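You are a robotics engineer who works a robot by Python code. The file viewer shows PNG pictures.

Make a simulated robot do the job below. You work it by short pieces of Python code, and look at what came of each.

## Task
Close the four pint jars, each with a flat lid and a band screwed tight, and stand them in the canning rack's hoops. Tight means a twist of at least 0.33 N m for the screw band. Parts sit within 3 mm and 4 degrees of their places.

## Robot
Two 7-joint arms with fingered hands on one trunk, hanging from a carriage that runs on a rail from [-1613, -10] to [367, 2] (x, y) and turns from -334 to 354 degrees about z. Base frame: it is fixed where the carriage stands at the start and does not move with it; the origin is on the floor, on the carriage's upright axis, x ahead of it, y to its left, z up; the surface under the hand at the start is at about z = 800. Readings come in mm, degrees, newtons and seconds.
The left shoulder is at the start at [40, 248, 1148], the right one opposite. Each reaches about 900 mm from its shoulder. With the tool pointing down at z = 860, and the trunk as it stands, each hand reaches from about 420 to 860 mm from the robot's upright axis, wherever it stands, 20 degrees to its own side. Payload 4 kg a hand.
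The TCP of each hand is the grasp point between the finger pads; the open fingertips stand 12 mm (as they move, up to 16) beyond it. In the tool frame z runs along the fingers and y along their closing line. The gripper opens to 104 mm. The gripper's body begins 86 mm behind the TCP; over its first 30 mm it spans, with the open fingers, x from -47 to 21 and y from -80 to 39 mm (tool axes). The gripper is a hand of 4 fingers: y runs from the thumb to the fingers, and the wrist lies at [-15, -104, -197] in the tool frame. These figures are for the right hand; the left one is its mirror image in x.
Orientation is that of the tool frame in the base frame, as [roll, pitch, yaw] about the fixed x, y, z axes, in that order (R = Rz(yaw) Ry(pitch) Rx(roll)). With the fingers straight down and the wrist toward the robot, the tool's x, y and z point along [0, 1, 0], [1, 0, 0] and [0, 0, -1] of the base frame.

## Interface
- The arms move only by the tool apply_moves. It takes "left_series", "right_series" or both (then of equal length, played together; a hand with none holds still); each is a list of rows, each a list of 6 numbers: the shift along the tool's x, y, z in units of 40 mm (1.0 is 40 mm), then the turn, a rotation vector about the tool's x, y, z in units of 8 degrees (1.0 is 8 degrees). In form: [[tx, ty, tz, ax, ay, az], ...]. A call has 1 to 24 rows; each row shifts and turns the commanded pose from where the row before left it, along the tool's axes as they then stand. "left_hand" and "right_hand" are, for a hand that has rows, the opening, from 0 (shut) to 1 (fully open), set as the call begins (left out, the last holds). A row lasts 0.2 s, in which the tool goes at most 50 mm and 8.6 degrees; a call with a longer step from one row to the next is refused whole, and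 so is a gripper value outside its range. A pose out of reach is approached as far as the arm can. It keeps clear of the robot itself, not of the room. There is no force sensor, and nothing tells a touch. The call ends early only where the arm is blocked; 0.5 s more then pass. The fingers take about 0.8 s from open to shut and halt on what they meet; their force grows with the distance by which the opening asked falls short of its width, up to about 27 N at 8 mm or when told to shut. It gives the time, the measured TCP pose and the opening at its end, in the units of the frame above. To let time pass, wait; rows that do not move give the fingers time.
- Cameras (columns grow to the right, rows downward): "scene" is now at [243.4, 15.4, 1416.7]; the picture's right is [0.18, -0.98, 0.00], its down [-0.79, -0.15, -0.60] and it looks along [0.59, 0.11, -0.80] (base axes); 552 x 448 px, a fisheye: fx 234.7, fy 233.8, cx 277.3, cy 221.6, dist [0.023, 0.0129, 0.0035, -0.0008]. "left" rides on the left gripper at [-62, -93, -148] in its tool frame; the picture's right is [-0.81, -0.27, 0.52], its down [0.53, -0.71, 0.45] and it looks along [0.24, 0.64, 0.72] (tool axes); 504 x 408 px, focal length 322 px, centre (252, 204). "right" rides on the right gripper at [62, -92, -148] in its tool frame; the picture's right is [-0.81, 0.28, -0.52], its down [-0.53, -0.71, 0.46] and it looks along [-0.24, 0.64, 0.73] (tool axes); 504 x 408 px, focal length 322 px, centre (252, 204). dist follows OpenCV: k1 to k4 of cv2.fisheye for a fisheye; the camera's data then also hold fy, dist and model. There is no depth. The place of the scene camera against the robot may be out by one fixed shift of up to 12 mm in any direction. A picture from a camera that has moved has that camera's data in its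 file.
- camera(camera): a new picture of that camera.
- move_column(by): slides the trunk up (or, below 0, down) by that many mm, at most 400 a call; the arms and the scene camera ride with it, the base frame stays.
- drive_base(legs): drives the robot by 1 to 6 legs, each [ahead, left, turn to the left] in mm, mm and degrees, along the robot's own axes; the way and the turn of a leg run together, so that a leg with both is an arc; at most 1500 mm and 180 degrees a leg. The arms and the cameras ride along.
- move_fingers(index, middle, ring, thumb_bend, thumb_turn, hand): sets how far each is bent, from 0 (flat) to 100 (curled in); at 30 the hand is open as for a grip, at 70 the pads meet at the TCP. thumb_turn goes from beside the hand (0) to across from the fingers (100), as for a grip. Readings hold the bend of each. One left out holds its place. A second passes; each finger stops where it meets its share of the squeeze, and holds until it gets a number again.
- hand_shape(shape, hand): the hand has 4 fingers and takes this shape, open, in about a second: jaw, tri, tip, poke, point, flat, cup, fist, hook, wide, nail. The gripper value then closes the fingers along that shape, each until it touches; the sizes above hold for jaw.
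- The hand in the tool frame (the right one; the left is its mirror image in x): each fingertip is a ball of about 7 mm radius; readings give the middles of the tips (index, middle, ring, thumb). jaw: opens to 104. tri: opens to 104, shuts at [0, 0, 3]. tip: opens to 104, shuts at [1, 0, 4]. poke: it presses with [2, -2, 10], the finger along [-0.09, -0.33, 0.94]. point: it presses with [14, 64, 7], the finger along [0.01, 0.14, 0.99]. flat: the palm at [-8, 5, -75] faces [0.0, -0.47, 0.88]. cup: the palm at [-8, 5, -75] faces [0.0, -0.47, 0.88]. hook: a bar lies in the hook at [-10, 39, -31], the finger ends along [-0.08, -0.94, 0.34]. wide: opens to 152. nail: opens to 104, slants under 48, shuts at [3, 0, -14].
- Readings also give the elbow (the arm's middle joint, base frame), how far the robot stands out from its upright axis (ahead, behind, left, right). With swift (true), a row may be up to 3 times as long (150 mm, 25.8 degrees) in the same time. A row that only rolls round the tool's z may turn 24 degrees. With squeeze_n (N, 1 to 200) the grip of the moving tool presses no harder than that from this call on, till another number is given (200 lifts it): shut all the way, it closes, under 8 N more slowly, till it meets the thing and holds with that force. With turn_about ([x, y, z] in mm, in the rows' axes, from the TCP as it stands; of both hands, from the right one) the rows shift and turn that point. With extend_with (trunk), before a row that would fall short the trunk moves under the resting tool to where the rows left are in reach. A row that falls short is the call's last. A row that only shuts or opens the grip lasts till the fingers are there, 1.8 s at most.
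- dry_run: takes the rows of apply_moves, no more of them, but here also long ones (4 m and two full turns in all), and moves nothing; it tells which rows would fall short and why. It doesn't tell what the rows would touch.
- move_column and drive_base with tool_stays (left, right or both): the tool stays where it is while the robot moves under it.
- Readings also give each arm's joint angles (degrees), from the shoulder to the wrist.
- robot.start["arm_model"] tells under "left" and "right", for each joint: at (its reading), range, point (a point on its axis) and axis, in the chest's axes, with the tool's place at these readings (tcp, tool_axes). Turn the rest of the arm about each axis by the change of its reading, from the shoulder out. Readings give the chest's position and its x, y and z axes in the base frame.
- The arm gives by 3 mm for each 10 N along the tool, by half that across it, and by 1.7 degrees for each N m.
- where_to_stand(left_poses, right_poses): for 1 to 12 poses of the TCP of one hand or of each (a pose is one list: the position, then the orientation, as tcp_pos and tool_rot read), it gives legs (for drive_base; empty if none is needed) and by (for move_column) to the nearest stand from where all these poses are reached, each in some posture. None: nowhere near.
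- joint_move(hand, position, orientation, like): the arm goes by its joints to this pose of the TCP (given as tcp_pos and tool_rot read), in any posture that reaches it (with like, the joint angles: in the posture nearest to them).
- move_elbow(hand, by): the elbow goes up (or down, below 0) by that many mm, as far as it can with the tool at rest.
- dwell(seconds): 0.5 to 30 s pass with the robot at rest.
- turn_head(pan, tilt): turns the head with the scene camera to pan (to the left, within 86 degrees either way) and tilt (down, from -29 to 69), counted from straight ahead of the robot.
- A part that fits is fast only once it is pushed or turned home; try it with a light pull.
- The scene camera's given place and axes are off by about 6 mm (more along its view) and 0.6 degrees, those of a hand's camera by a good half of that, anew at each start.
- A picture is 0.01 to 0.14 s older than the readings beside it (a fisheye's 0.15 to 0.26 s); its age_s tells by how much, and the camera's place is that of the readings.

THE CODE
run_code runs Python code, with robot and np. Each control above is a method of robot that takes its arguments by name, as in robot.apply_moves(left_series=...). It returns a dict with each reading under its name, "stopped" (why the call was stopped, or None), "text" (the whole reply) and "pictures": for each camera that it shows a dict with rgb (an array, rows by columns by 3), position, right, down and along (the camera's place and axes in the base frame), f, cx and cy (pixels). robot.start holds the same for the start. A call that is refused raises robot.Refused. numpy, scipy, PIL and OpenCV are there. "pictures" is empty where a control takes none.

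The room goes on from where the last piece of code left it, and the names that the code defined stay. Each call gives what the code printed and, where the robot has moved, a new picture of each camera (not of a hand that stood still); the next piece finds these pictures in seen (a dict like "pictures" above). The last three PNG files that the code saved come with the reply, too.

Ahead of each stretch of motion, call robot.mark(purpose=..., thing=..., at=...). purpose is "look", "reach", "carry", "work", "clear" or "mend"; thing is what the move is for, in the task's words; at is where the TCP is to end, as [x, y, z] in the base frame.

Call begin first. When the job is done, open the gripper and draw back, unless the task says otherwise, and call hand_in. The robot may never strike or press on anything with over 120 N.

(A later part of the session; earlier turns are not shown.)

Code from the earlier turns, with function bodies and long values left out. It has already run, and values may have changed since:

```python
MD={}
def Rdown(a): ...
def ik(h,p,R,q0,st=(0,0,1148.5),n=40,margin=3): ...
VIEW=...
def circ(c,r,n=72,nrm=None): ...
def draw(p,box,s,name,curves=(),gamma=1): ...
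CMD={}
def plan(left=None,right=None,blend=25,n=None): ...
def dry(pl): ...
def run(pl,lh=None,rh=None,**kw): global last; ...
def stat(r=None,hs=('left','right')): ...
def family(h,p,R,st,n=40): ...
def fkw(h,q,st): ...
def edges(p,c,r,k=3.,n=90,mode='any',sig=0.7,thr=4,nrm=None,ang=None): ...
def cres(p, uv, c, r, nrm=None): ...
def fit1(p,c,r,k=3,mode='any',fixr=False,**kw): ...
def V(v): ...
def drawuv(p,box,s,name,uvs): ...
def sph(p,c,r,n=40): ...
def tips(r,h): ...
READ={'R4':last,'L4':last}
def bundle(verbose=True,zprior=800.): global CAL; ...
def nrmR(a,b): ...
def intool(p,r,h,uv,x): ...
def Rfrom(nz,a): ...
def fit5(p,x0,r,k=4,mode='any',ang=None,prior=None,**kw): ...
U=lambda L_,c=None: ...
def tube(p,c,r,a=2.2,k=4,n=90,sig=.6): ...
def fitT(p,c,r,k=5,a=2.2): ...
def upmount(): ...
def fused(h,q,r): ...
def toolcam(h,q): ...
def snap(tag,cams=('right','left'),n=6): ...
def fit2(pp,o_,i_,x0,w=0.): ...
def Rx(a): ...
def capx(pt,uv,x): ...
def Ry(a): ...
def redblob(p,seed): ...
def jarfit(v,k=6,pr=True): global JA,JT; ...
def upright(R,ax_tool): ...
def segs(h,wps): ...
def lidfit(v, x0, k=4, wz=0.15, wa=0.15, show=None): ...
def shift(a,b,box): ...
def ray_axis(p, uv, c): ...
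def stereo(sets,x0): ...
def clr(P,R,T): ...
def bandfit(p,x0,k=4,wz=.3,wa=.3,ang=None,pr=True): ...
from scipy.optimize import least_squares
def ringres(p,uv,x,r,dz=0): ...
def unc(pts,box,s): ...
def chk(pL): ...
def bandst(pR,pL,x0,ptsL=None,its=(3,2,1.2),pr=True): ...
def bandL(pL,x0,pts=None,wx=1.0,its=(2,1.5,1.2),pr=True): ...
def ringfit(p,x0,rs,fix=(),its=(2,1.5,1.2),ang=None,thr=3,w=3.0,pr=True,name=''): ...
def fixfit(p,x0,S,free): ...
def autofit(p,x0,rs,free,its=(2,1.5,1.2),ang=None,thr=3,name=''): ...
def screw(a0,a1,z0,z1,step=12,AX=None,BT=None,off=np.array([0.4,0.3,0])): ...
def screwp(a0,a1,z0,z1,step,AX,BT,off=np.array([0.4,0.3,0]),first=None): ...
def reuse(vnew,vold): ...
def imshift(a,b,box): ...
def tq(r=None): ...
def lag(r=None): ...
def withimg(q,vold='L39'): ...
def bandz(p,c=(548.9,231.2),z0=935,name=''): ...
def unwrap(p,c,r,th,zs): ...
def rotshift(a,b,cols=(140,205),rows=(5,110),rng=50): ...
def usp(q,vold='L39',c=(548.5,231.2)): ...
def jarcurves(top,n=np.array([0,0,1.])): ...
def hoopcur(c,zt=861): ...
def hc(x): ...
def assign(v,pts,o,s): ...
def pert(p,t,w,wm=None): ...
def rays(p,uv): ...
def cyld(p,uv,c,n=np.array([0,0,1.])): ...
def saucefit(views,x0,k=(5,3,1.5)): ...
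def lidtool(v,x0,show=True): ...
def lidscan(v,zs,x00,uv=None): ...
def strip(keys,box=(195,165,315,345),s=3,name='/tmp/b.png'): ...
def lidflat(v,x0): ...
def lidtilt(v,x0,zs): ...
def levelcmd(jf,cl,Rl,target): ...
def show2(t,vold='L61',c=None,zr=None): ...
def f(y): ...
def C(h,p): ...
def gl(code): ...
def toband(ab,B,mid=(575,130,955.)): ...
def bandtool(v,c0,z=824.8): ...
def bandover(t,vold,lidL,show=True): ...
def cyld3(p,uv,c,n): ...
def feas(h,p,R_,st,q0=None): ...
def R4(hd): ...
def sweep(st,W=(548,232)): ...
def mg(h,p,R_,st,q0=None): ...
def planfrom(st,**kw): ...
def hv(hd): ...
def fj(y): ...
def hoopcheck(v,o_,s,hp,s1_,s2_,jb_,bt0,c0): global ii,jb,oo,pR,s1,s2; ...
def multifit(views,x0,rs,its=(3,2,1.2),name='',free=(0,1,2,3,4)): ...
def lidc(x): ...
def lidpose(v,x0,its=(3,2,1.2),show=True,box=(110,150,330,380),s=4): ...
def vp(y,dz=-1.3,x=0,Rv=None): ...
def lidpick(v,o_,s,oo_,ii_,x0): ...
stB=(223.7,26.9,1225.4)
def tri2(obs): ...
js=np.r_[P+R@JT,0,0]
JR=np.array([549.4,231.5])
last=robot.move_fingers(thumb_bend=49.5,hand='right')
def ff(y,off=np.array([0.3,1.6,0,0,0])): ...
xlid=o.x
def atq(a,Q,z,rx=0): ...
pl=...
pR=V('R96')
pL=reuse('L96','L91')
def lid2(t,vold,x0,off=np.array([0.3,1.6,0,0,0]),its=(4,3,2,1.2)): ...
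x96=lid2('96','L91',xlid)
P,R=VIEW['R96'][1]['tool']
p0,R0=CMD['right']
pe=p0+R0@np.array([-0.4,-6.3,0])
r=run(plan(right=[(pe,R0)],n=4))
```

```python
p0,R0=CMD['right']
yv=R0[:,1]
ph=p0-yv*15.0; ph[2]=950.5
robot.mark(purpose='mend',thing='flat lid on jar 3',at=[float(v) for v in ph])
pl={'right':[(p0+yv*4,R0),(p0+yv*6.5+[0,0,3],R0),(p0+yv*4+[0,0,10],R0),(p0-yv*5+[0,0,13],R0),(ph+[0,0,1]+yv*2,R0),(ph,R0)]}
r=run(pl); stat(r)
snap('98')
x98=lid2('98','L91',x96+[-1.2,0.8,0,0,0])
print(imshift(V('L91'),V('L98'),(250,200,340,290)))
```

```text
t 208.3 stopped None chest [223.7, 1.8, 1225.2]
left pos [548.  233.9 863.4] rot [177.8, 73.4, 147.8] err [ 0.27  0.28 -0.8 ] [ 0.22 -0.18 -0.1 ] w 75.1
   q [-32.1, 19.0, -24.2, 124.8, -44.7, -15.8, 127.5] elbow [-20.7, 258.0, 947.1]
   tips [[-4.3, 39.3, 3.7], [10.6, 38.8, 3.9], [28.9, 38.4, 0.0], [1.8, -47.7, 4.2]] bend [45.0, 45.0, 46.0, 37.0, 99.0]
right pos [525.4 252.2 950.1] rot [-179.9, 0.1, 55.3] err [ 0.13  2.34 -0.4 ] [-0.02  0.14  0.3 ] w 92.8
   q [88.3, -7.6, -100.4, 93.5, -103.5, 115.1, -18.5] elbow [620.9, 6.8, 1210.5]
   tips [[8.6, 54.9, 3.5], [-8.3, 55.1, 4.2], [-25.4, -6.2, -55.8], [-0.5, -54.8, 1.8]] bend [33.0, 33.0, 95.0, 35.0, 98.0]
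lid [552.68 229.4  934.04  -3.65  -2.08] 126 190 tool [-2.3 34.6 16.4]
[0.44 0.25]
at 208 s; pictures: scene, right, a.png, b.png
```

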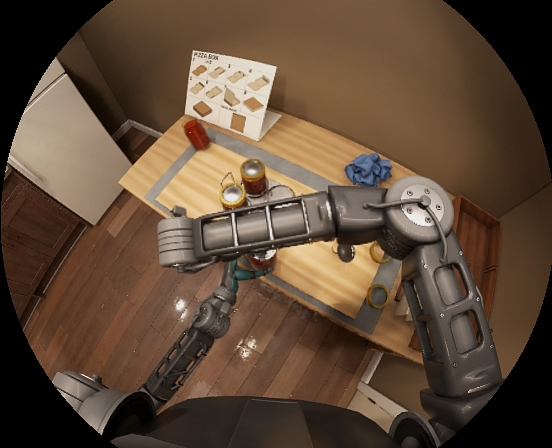

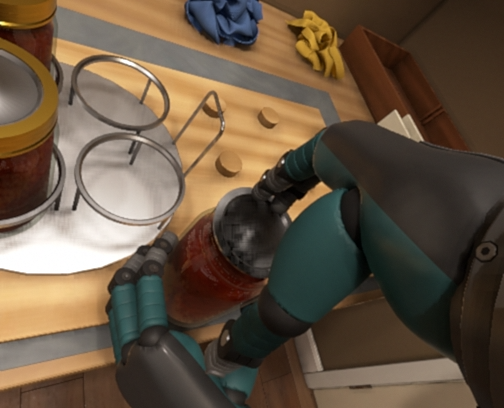

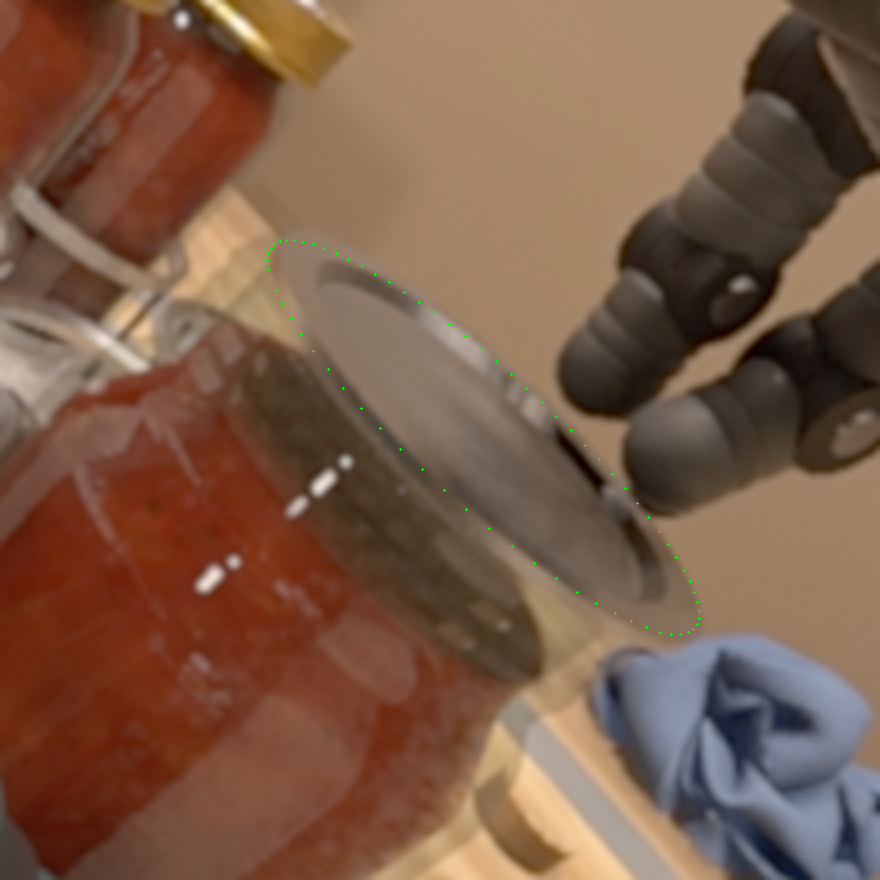

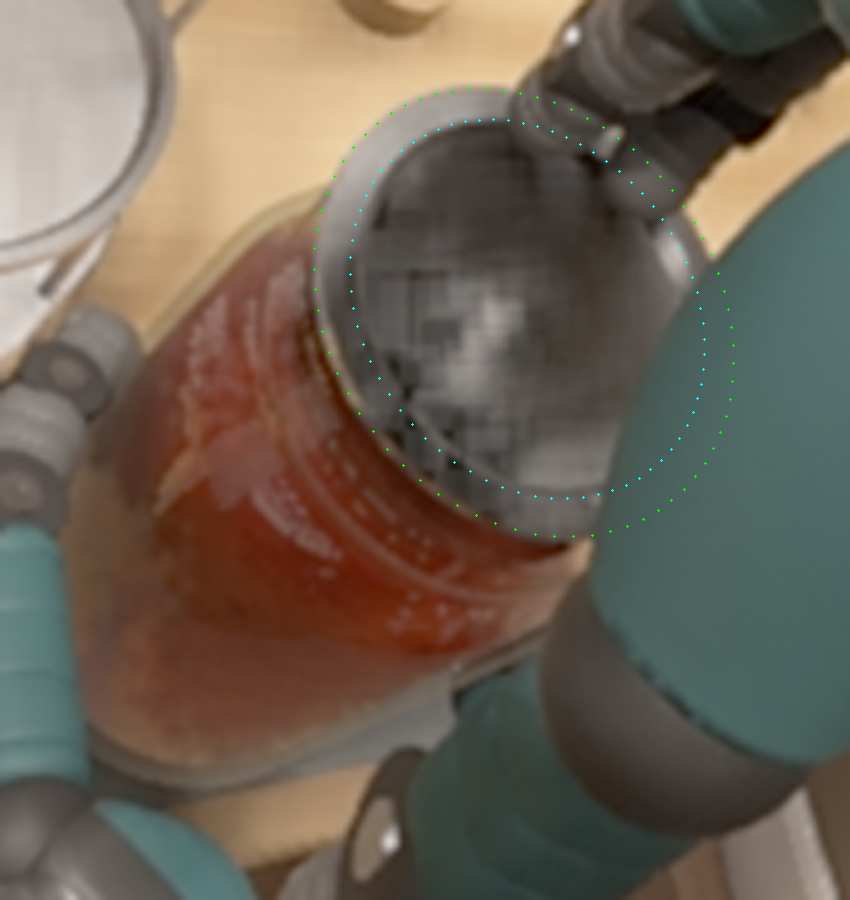

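```python
p0,R0=CMD['right']
pe=p0+[0,0,-4.6]+yv*1.0
robot.mark(purpose='mend',thing='flat lid on jar 3',at=[float(v) for v in pe])
r=run(plan(right=[(pe,R0)],n=3)); stat(r,['right'])
snap('99')
x99=lid2('99','L91',x98+[0,0,0.7,1.5,1],its=(3,2,1.2))
```

```text
t 209.3 stopped None chest [223.9, 2.0, 1225.3]
right pos [527.3 250.  947.7] rot [180.0, 0.0, 55.3] err [1.21 0.71 1.8 ] [0.  0.  0.3] w 91.9
   q [88.1, -7.7, -100.8, 93.3, -103.7, 115.0, -18.5] elbow [623.4, 7.0, 1209.5]
   tips [[8.6, 54.9, 3.5], [-8.1, 54.7, 2.9], [-25.4, -6.2, -55.8], [-0.5, -54.8, 1.8]] bend [33.0, 33.0, 95.0, 35.0, 98.0]
lid [555.02 227.45 934.21  -0.45  -0.7 ] 144 197 tool [-2.2 35.9 13.5]
at 209 s; pictures: scene, right, a.png, b.png
```

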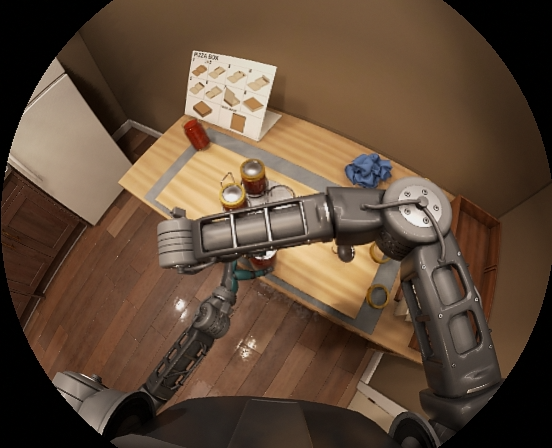

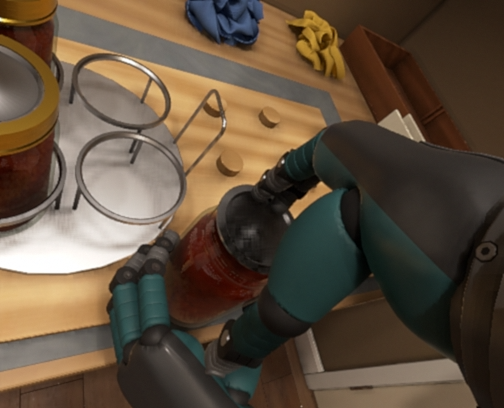

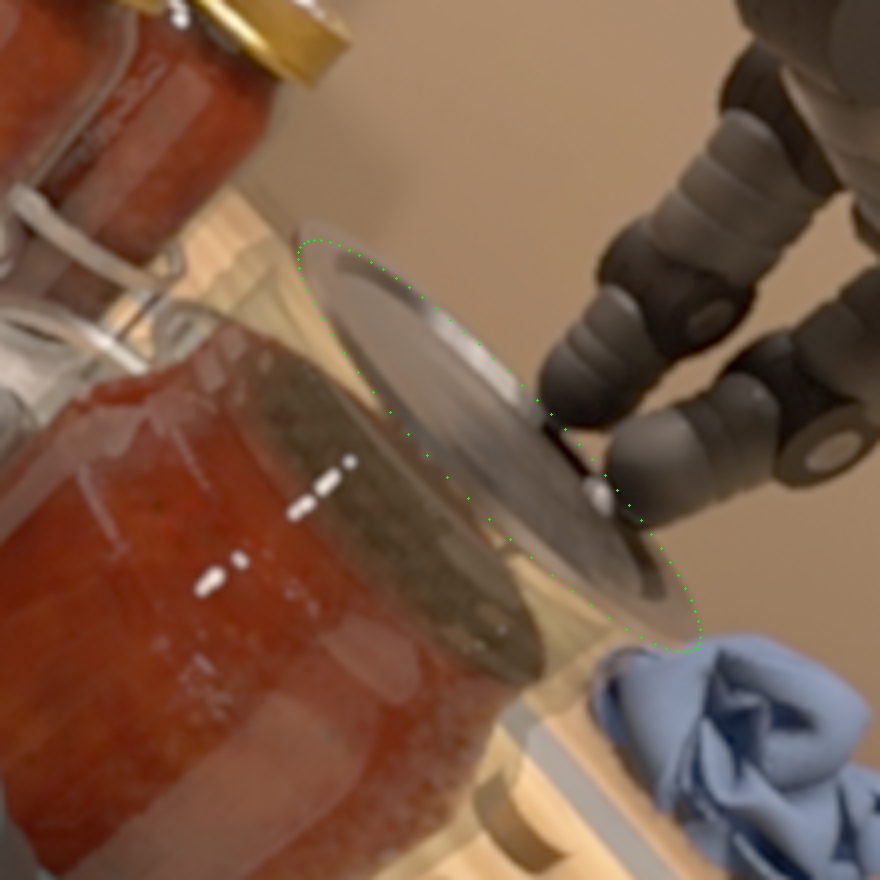

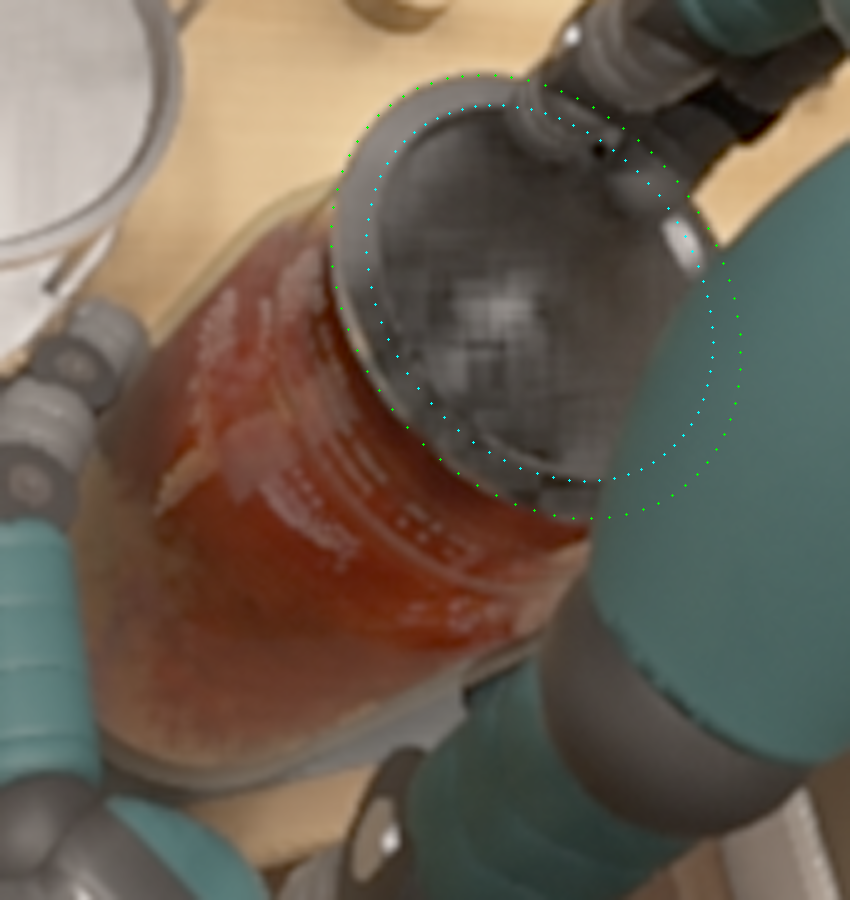

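```python
p0,R0=CMD['right']
pe=p0+[0,0,1.0]-yv*6.5
robot.mark(purpose='mend',thing='flat lid on jar 3',at=[float(v) for v in pe])
pl={'right':[(p0+[0,0,1.0]-yv*d,R0) for d in (1.0,2.5,4,5.3,6.5)]}
r=run(pl); stat(r,['right'])
snap('100')
x100=lid2('100','L91',np.r_[JR+[0.5,-0.3],933.6,0,0],its=(3,2,1.2))
```

```text
t 210.5 stopped None chest [223.8, 1.9, 1225.2]
right pos [520.9 254.  946.7] rot [-179.9, 0.0, 55.4] err [ 0.14  0.98 -0.2 ] [0.06 0.08 0.4 ] w 92.5
   q [87.9, -8.6, -100.8, 92.7, -103.6, 114.9, -18.2] elbow [617.9, 11.8, 1208.7]
   tips [[8.6, 54.9, 3.5], [-8.0, 53.7, 4.4], [-25.4, -6.2, -55.8], [-0.5, -54.8, 1.8]] bend [33.0, 34.0, 95.0, 35.0, 98.0]
lid [548.63 230.87 933.28   0.34   0.15] 151 194 tool [-3.3 35.9 13.8]
at 211 s; pictures: scene, right, a.png, b.png
```

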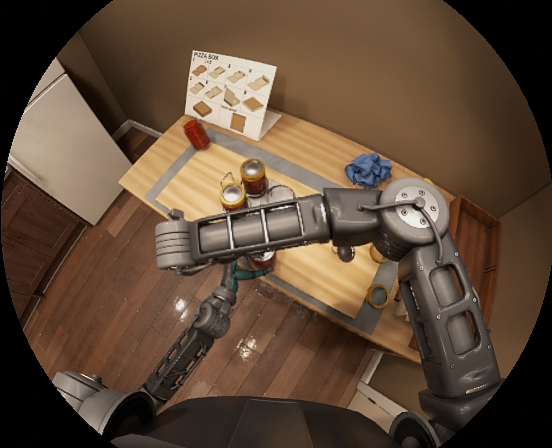

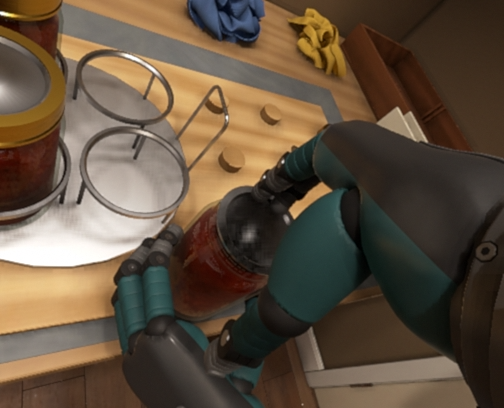

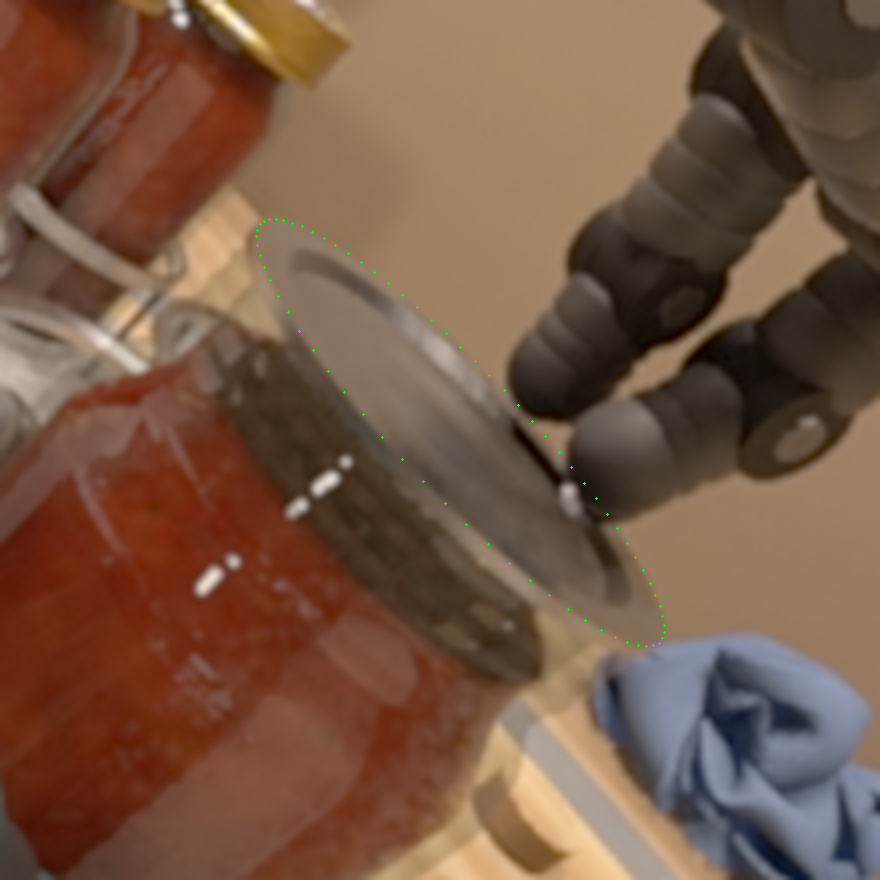

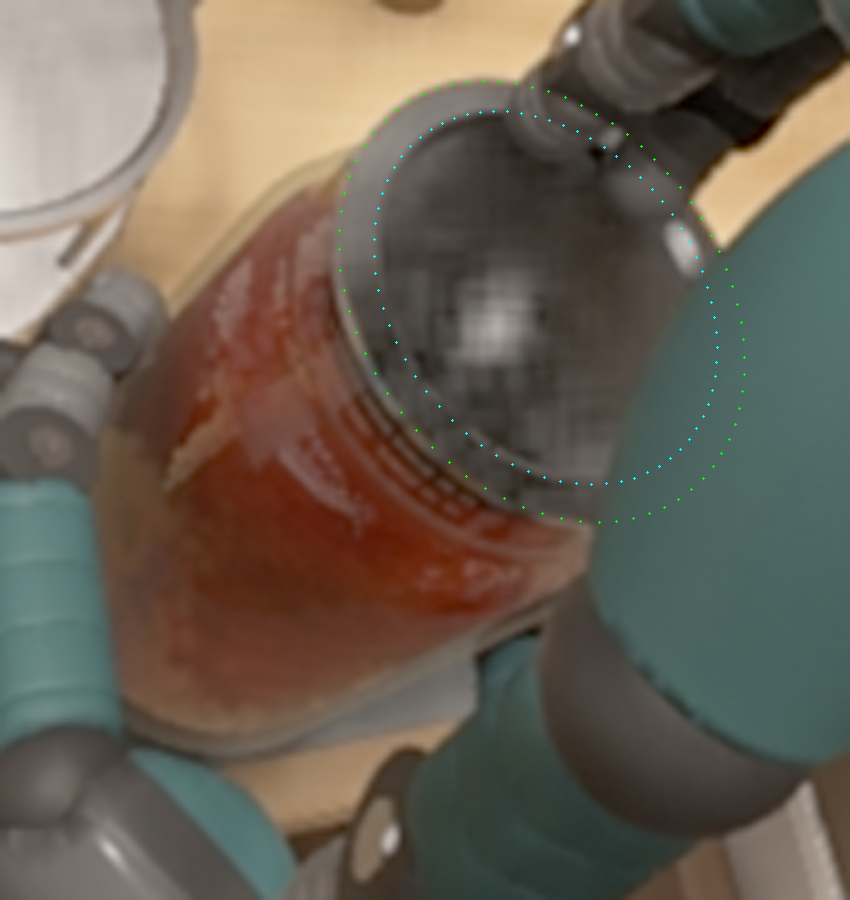

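```python
lidL=x100-np.array([0.3,1.6,0,0,0])
for v in ['R90','R91','R92']:
    try: xb=autofit(V(v),np.r_[753,-66,824.8,0,0],[(35.9,0),(28.8,0)],(0,1),its=(4,3,2,1.2),name=v)
    except Exception as e: print(v,e)
draw(V('R90'),(330,250,504,408),5,'/tmp/a.png',[circ(xb[:3],35.9),circ(xb[:3],28.8)],gamma=0.7)
p0,R0=CMD['right']
for a in (-15,0,15):
    pl=plan(right=[(p0+[3,-3,25],R0),(np.array([620,120,975.]),Rdown(-25)),(np.array([753,-66,880.]),Rdown(a)),(np.array([753,-66,826.]),Rdown(a))])
    print(a,len(pl['right'])); print(dry(pl))
```

```text
R90 [752.  -66.7 824.8   0.    0. ] inl 102 of 137
R91 [752.57 -66.02 824.8    0.     0.  ] inl 148 of 194
R92 [752.35 -66.91 824.8    0.     0.  ] inl 126 of 159
-15 12
every row is in reach
right fingertips at the last pose, as now bent (base frame): [[809.0, -71.0, 822.0], [804.0, -87.0, 822.0], [740.0, -88.0, 881.0], [700.0, -51.0, 824.0]]
0 12
every row is in reach
right fingertips at the last pose, as now bent (base frame): [[808.0, -57.0, 822.0], [807.0, -74.0, 822.0], [746.0, -91.0, 881.0], [698.0, -66.0, 824.0]]
15 12
every row is in reach
right fingertips at the last pose, as now bent (base frame): [[804.0, -43.0, 822.0], [807.0, -59.0, 822.0], [753.0, -92.0, 881.0], [700.0, -80.0, 824.0]]
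at 211 s; pictures: scene, a.png
```

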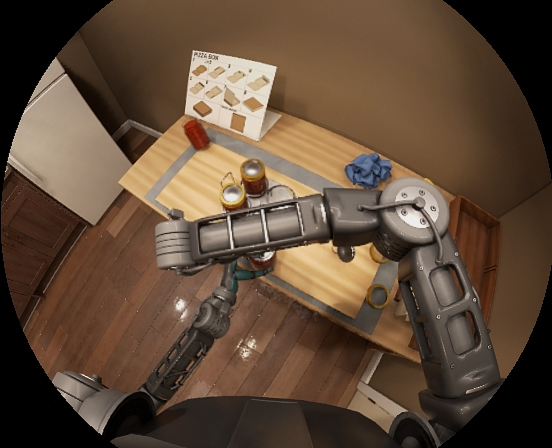

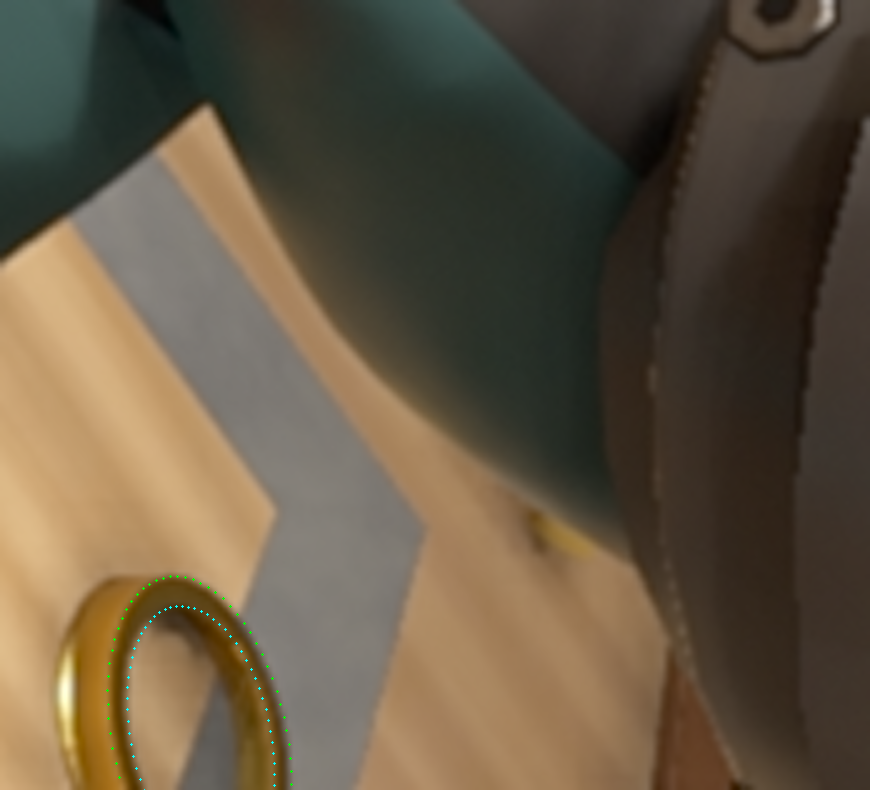

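```python
def track(pl,st,h='right',q0=None):
    q=np.array(last[h+'_joint angles'] if q0 is None else q0,float); out=[]
    for p,R_ in pl[h]:
        q,e1,e2,pts=ik(h,p,R_,q,st,n=25); out.append((q,e1,e2,pts[3]))
    m=MD[h]['rng']
    print('  q',np.round(q),'err %.1f %.1f'%(max(o[1] for o in out),max(o[2] for o in out)),'elbow',np.round(pts[3]),'min y %.0f'%min(o[3][1] for o in out),'margin %.0f'%min(np.minimum(o[0]-m[:,0],m[:,1]-o[0]).min() for o in out))
    return q
for a in (-30,-15,0,15,25):
    pl=plan(right=[(p0+[3,-3,25],R0),(np.array([620,120,975.]),Rdown(-25)),(np.array([752,-66,880.]),Rdown(a)),(np.array([752,-66,826.]),Rdown(a))])
    print(a); track(pl,stB)
print(MD['right']['rng'])
```

```text
-30
  q [  85.   56. -120.  121. -140.   88.  -45.] err 0.1 0.1 elbow [ 667. -336. 1193.] min y -346 margin 11
-15
  q [  88.   60. -124.  124. -147.   80.  -56.] err 0.2 0.1 elbow [ 658. -358. 1202.] min y -371 margin 11
0
  q [  89.   65. -126.  126. -154.   70.  -69.] err 0.2 0.1 elbow [ 642. -384. 1205.] min y -398 margin 10
15
  q [  82.   72. -118.  126. -158.   59.  -86.] err 0.1 0.1 elbow [ 617. -415. 1192.] min y -426 margin 6
25
  q [  28.   74.  -59.  126. -156.   56. -112.] err 0.3 0.1 elbow [ 569. -446. 1132.] min y -447 margin 8
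[[ -66.  170.]
 [ -23.  147.]
 [-147.  147.]
 [   2.  144.]
 [-164.  164.]
 [-115.  115.]
 [-172.  172.]]
at 211 s; pictures: none, as the robot has not moved
```

```python
B3=np.array([752.3,-66.5]); a3=-5
Rb=Rdown(a3); pg=np.r_[B3,826]-Rb@np.array([0,0.5,0])-np.array([0.3,0.3,0])
robot.mark(purpose='reach',thing='screw band 3',at=[float(v) for v in pg])
pl=plan(right=[(p0+[2,-2,24],R0),(np.array([620,130,975.]),Rdown(-25)),(pg+[0,0,60],Rb),(pg+[0,0,8],Rb)])
pl['right']+= [(pg+[0,0,3],Rb),(pg,Rb)]
r=run(pl,rh=0.92); stat(r,['right'])
snap('101',cams=('right',))
bt=bandtool('R101',B3)
x=np.r_[VIEW['R101'][1]['tool'][0]+VIEW['R101'][1]['tool'][1]@bt,0,0]
draw(V('R101'),(150,170,330,400),4,'/tmp/a.png',[circ(x[:3],35.9),circ(x[:3],28.8)],gamma=0.7)
```

```text
t 213.6 stopped None chest [224.3, 1.7, 1224.8]
right pos [750.8 -66.2 826.4] rot [-179.9, 0.1, 85.1] err [-0.7   0.56  0.4 ] [-0.09  0.11  0.1 ] w 92.6
   q [90.6, 63.0, -127.4, 125.7, -151.5, 72.9, -63.8] elbow [648.2, -370.8, 1206.5]
   tips [[8.6, 54.9, 3.5], [-8.0, 53.7, 4.4], [-25.4, -6.2, -55.8], [-0.5, -54.8, 1.8]] bend [33.0, 34.0, 95.0, 35.0, 98.0]
band [750.57 -64.77 824.8    0.     0.  ] inl 32 of 52
band z [748.4  -64.11 828.34   0.     0.  ] inl 39 of 52
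[ 0.79 -0.78  2.03] [ 1.27 -3.   -1.51]
at 214 s; pictures: scene, right, a.png
```

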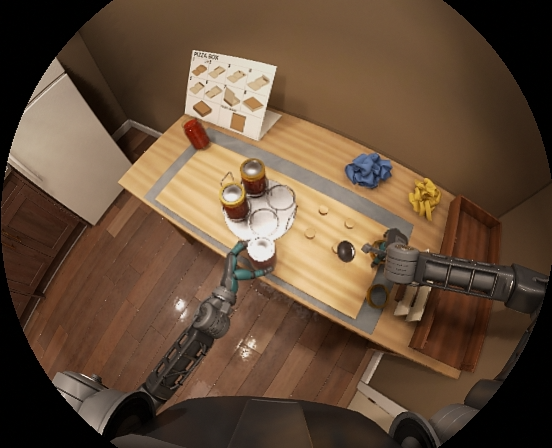

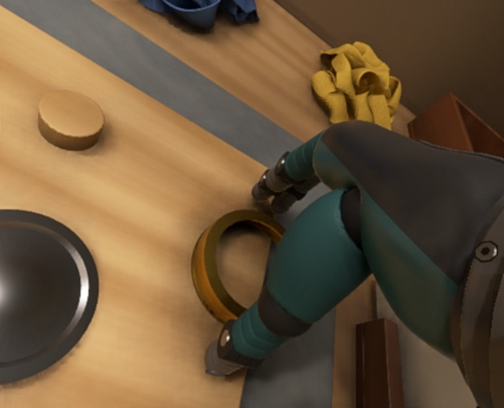

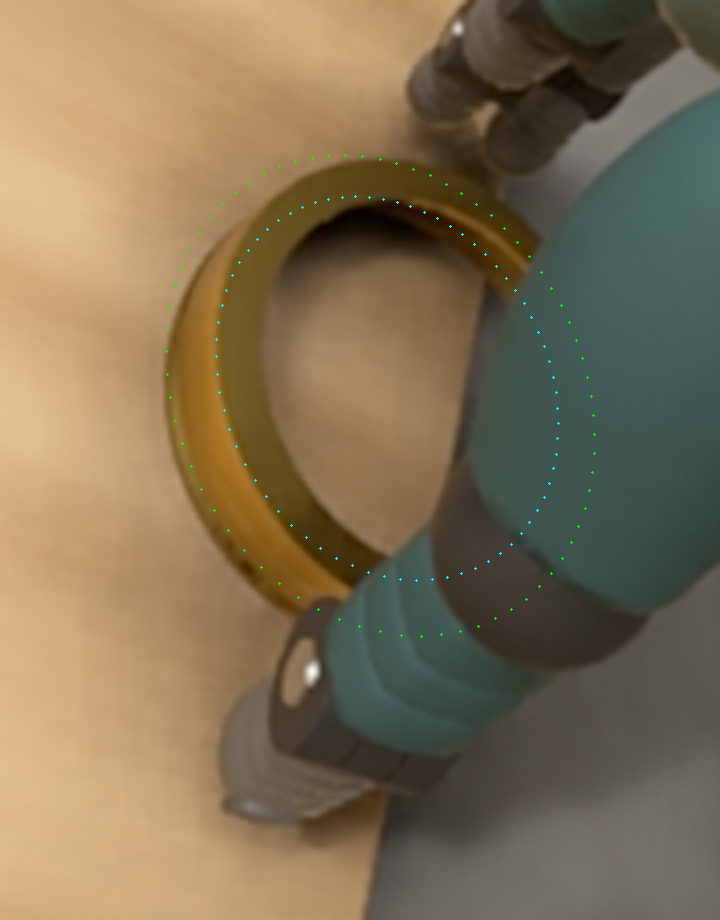

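```python
pR=V('R101'); P,R=VIEW['R101'][1]['tool']
oo=unc([(370,158),(430,170),(490,200),(535,238),(300,178),(250,218),(222,285),(218,370),(240,460),(290,540),(345,588)],(150,170),4)
ii=unc([(380,198),(440,212),(490,243),(320,213),(280,255),(262,330),(275,420),(320,505),(385,555)],(150,170),4)
x,fun=fixfit(pR,np.r_[752,-72,824.8,0,0],[(oo,35.9,0),(ii,28.8,0)],(0,1)); print(x,np.round(fun,1))
x2,fun=fixfit(pR,x,[(oo,35.9,0),(ii,28.8,0)],(0,1,2)); print(x2,np.round(fun,1),R.T@(x2[:3]-P))
bt=bandtool('R101',x[:2])
x=np.r_[P+R@bt,0,0]
x3=autofit(pR,x,[(35.9,0),(28.8,0),(36.6,-15)],(0,1,2,3,4),its=(1.5,1.2),name='full')
draw(pR,(150,170,330,400),4,'/tmp/a.png',[circ(x[:3],35.9),circ(x[:3],28.8),circ(x[:3]-[0,0,15],36.6)],gamma=0.7)
print(multifit(['R101','R91','R92','R90'],x,[(35.9,0),(28.8,0)],its=(4,3,2,1.2),free=(0,1,2)))
```

```text
[753.86 -70.95 824.8    0.     0.  ] [ 0.1  1.3  1.8  2.   0.  -0.9  0.   0.6  0.2  0.1  0.2 -0.1  1.6  2.6 -1.6 -1.6 -0.2  0.1 -0.7 -0.3]
[754.46 -71.19 823.67   0.     0.  ] [-0.1  1.   1.4  1.5 -0.  -0.8  0.1  0.7  0.2 -0.  -0.  -0.2  1.3  2.2 -1.5 -1.4  0.   0.3 -0.7 -0.5] [-5.27  3.64  3.16]
band [753.82 -71.04 824.8    0.     0.  ] inl 109 of 125
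band z [754.88 -71.47 823.25   0.     0.  ] inl 109 of 127
[-5.18  2.99  2.03] [-5.51  4.08  3.58]
full [753.01 -70.5  825.6    1.61   0.88] inl 129 of 167
 [756.5 -72.1 820.3   0.    0. ] 333 400
[756.55 -72.13 820.31   0.     0.  ]
at 214 s; pictures: a.png
```

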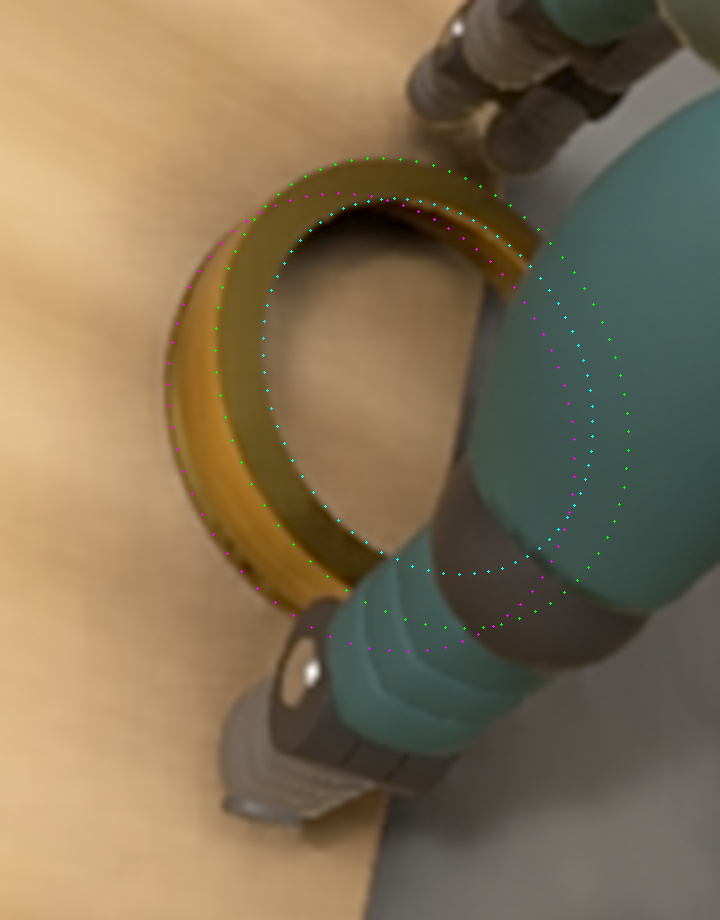

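```python
p0,R0=CMD['right']
pe=p0+R0@np.array([-5.4,3.1,1.2])
robot.mark(purpose='reach',thing='screw band 3',at=[float(v) for v in pe])
r=run(plan(right=[(pe,R0)],n=2)); stat(r,['right'])
snap('102',cams=('right',))
bt=bandtool('R102',x[:2])
```

```text
t 214.5 stopped None chest [224.3, 1.6, 1224.8]
right pos [755.1 -72.4 824.8] rot [-179.9, 0.1, 85.1] err [0.98 0.01 0.  ] [-0.09  0.11  0.1 ] w 92.6
   q [90.6, 64.1, -127.7, 125.5, -152.0, 72.0, -64.4] elbow [644.0, -377.8, 1206.8]
   tips [[8.6, 54.9, 3.5], [-8.0, 53.7, 4.4], [-25.4, -6.2, -55.8], [-0.5, -54.8, 1.8]] bend [33.0, 34.0, 95.0, 35.0, 98.0]
band [754.8  -72.26 824.8    0.     0.  ] inl 105 of 132
band z [755.54 -72.51 823.83   0.     0.  ] inl 104 of 136
[0.72 0.27 0.46] [0.53 1.03 1.43]
at 214 s; pictures: scene, right
```

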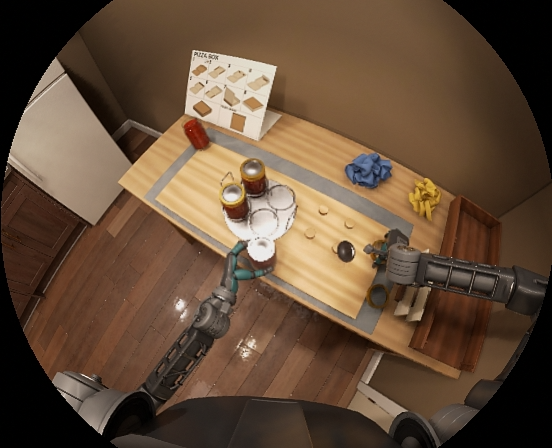

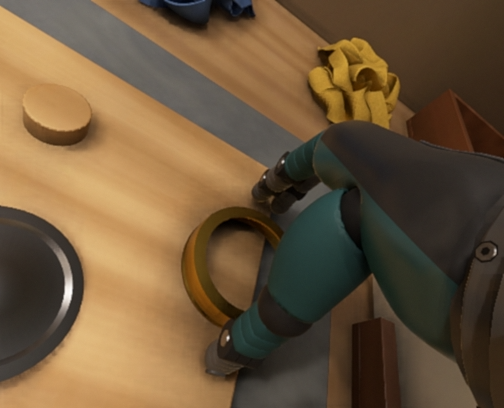

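```python
p0,R0=CMD['right']
r=run({'right':[(p0,R0)]},rh=0,squeeze_n=12); stat(r,['right'])
snap('103',cams=('right',))
bt=bandtool('R103',x[:2]+[1,-1])
strip(['R103','R67'],box=(160,165,310,365),s=4,name='/tmp/b.png')
```

```text
t 216.2 stopped None chest [224.3, 1.7, 1224.8]
right pos [755.1 -72.2 824.9] rot [-179.9, 0.1, 85.1] err [0.98 0.21 0.1 ] [-0.09  0.11  0.1 ] w 66.5
   q [90.6, 64.1, -127.7, 125.6, -152.0, 72.1, -64.4] elbow [644.0, -377.8, 1206.8]
   tips [[8.8, 41.0, 3.3], [-8.8, 39.8, 3.4], [-25.6, -7.0, -61.0], [-0.3, -41.0, 2.8]] bend [44.0, 45.0, 99.0, 45.0, 99.0]
band [757.72 -71.48 824.8    0.     0.  ] inl 118 of 134
band z [757.29 -71.33 825.45   0.     0.  ] inl 118 of 135
[1.56 3.16 0.52] [ 1.68  2.72 -0.13]
at 216 s; pictures: scene, right, b.png
```

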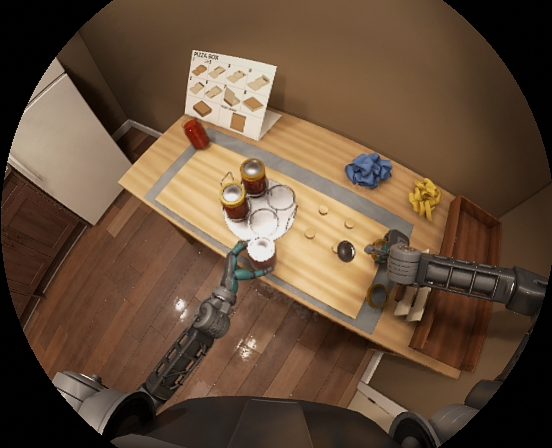

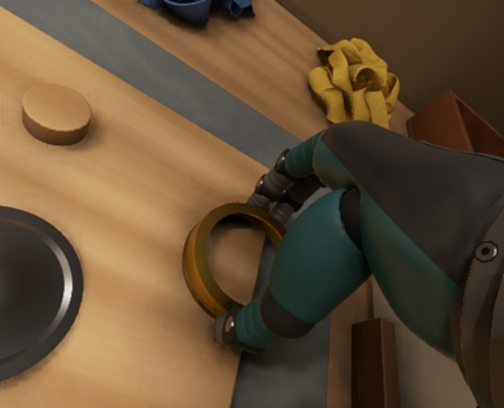

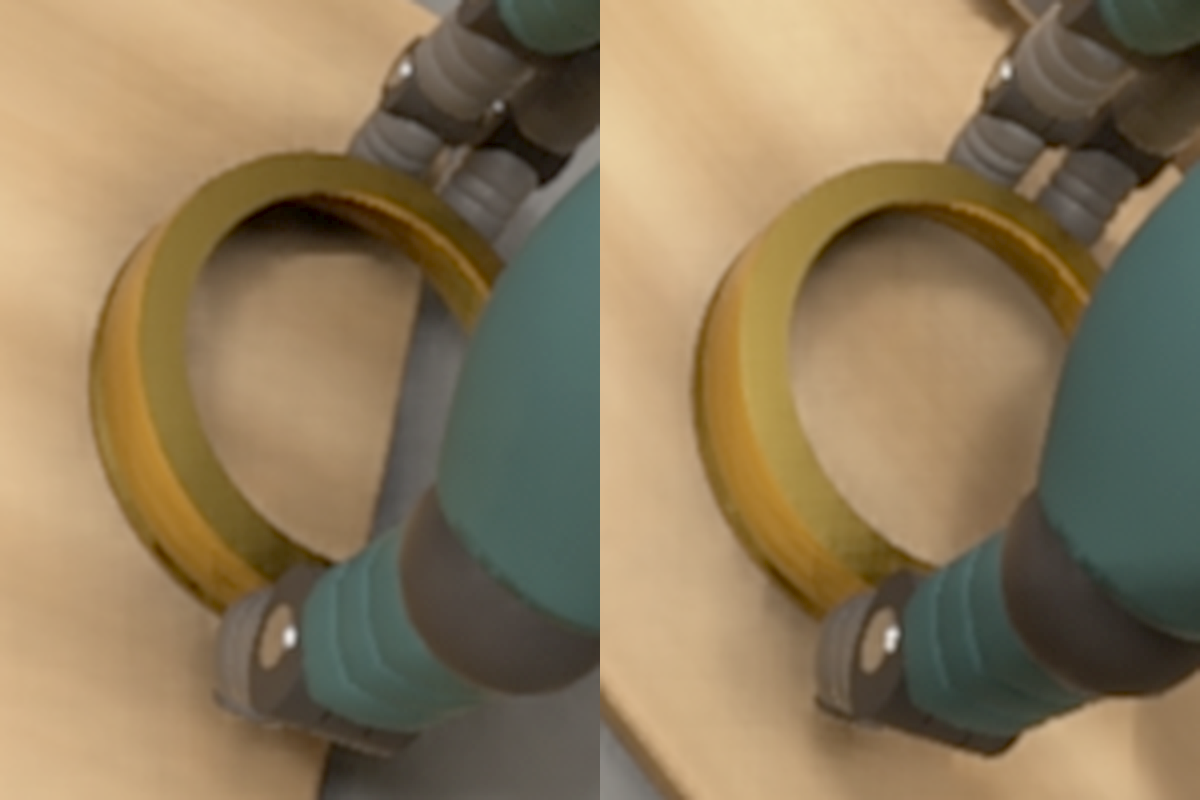

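```python
p0,R0=CMD['right']
Rb=Rdown(95); BT=np.array([1.2,2.2,0])
pe=np.r_[549.0,231.3,955]-Rb@BT
pl=plan(right=[(p0+[0,0,45],R0),(np.array([690,30,945.]),Rdown(18)),(np.array([590,170,985.]),Rdown(62)),(pe+[0,0,16],Rdown(90)),(pe,Rb)])
pl['right']=[(p0+[0,0,8],R0)]+pl['right']
print(len(pl['right'])); track(pl,stB); print(dry(pl))
print(READ['R68']['right_joint angles'])
```

```text
16
  q [ 107.   26. -118.  120. -111.   32. -142.] err 0.2 0.1 elbow [ 688. -174. 1299.] min y -394 margin 6
every row is in reach
right fingertips at the last pose, as now bent (base frame): [[538.0, 270.0, 951.0], [556.0, 270.0, 951.0], [576.0, 225.0, 1016.0], [554.0, 189.0, 952.0]]
[100.0, 28.2, -111.6, 120.2, -112.4, 38.3, -144.5]
at 216 s; pictures: scene
```

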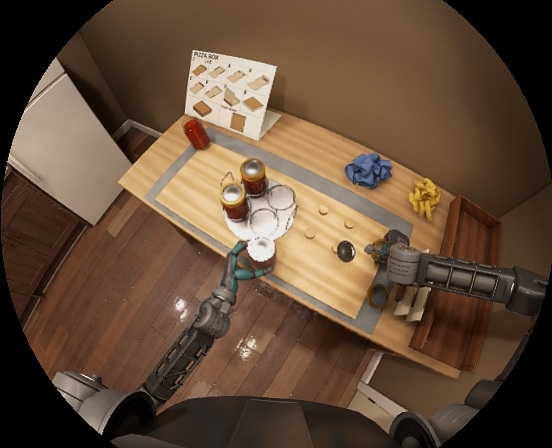

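```python
robot.mark(purpose='carry',thing='screw band onto jar 3',at=[float(v) for v in pe])
r=run(pl); stat(r)
snap('104')
xl,xb=bandover('104','L91',lidL)
print(lidL)
```

```text
t 220.6 stopped None chest [223.7, 0.9, 1227.8]
left pos [548.  234.1 863.5] rot [177.8, 73.4, 147.8] err [ 0.27  0.48 -0.7 ] [ 0.22 -0.18 -0.1 ] w 75.6
   q [-32.1, 18.9, -24.2, 124.4, -45.3, -15.4, 128.0] elbow [-20.8, 261.3, 950.1]
   tips [[-4.3, 39.3, 3.7], [11.3, 38.7, 3.8], [28.9, 38.4, 0.0], [-0.4, -47.1, 4.3]] bend [45.0, 45.0, 46.0, 37.0, 99.0]
right pos [549.8 229.1 955.8] rot [-179.9, 0.1, -175.1] err [-0.59 -0.11  0.8 ] [-0.09 -0.11 -0.1 ] w 66.3
   q [102.5, 27.7, -114.3, 119.9, -111.9, 35.8, -143.8] elbow [693.7, -179.1, 1280.4]
   tips [[8.8, 41.0, 3.3], [-8.8, 39.8, 3.4], [-24.8, -3.5, -66.2], [-0.3, -41.0, 2.8]] bend [44.0, 45.0, 100.0, 45.0, 99.0]
band L [549.39 228.26 955.27   0.25   0.03] 108
band R [547.64 231.26 955.27   0.25   0.03] inl 97 of 137
 in tool [ 2.   2.4 -0.3]
lid - band: lateral 1.12 depth -0.94 lat dir [-0.11  0.99]
[548.33 229.27 933.28   0.34   0.15]
at 221 s; pictures: scene, right, a.png
```

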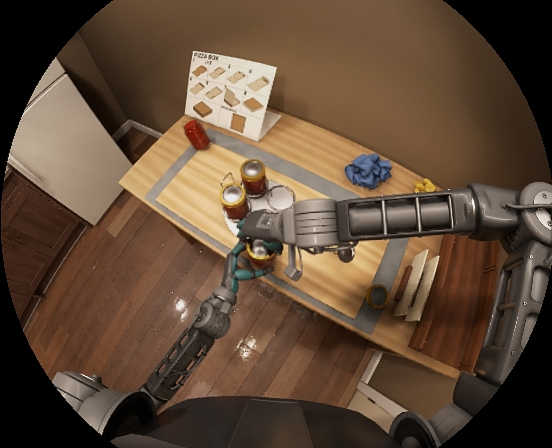

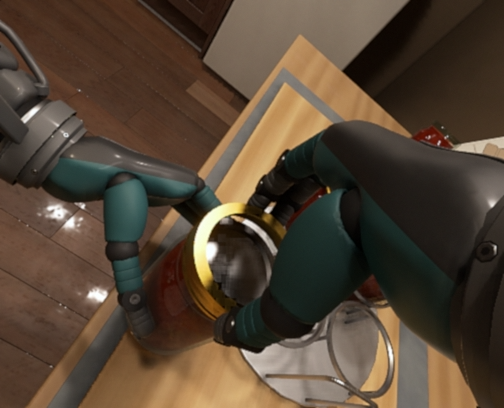

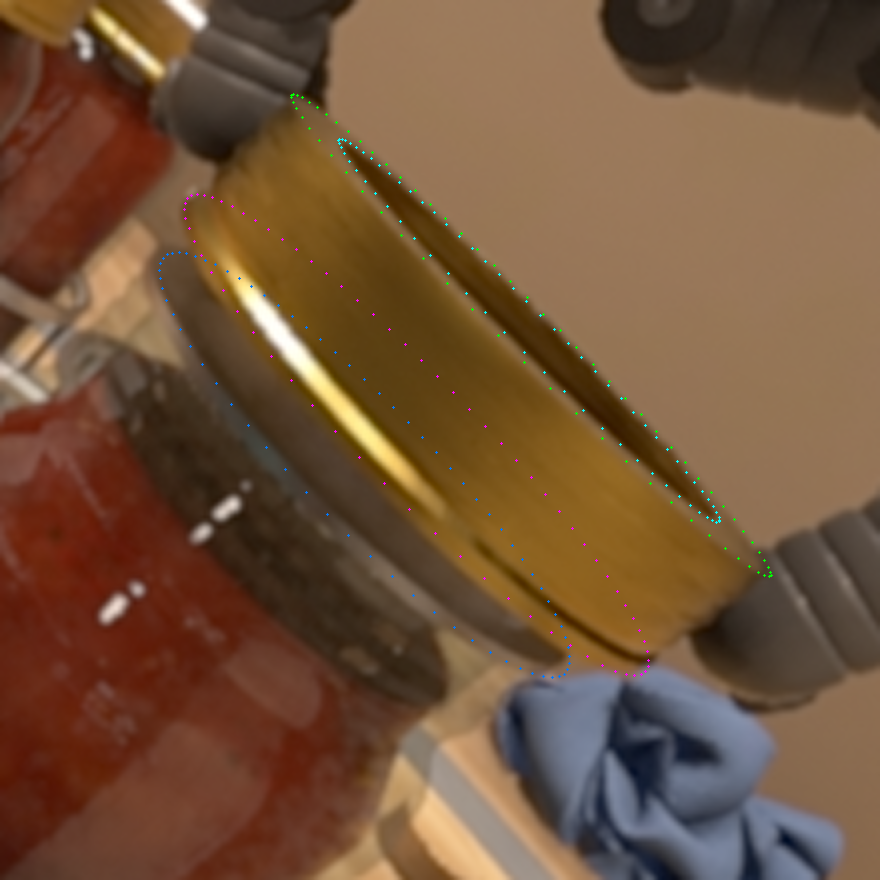

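```python
for v in ('R68','R69'):
    P,R=VIEW[v][1]['tool']; x=autofit(V(v),np.r_[P[:2],P[2]-1,0,0],[(35.9,0),(28.8,0)],(0,1),name=v,its=(4,3,2,1.2)); print(P,R.T@(x[:3]-P))
pR=V('R104')
jb_=np.r_[549.4,231.5]
draw(pR,(120,180,320,370),5,'/tmp/b.png',[circ(np.r_[548.6,231.9,933.4],32.8),circ(np.r_[548.6,231.9,933.4],27.8),circ(np.r_[549,232,812],36),circ(np.r_[549,232,895],38.2)],gamma=0.6)
draw(V('R68'),(120,180,320,370),5,'/tmp/c.png',[circ(np.r_[548,232.5,933.4],32.8),circ(np.r_[548,232.5,933.4],27.8),circ(np.r_[548,232.5,812],36),circ(np.r_[548,232.5,895],38.2)],gamma=0.6)
```

```text
R68 [544.37 231.76 953.58   0.     0.  ] inl 84 of 132
[545.41 229.57 954.58] [0.85 2.28 1.  ]
R69 [547.44 233.52 941.54   0.     0.  ] inl 95 of 132
[548.85 230.87 942.54] [1.16 2.74 1.06]
at 221 s; pictures: b.png, c.png
```

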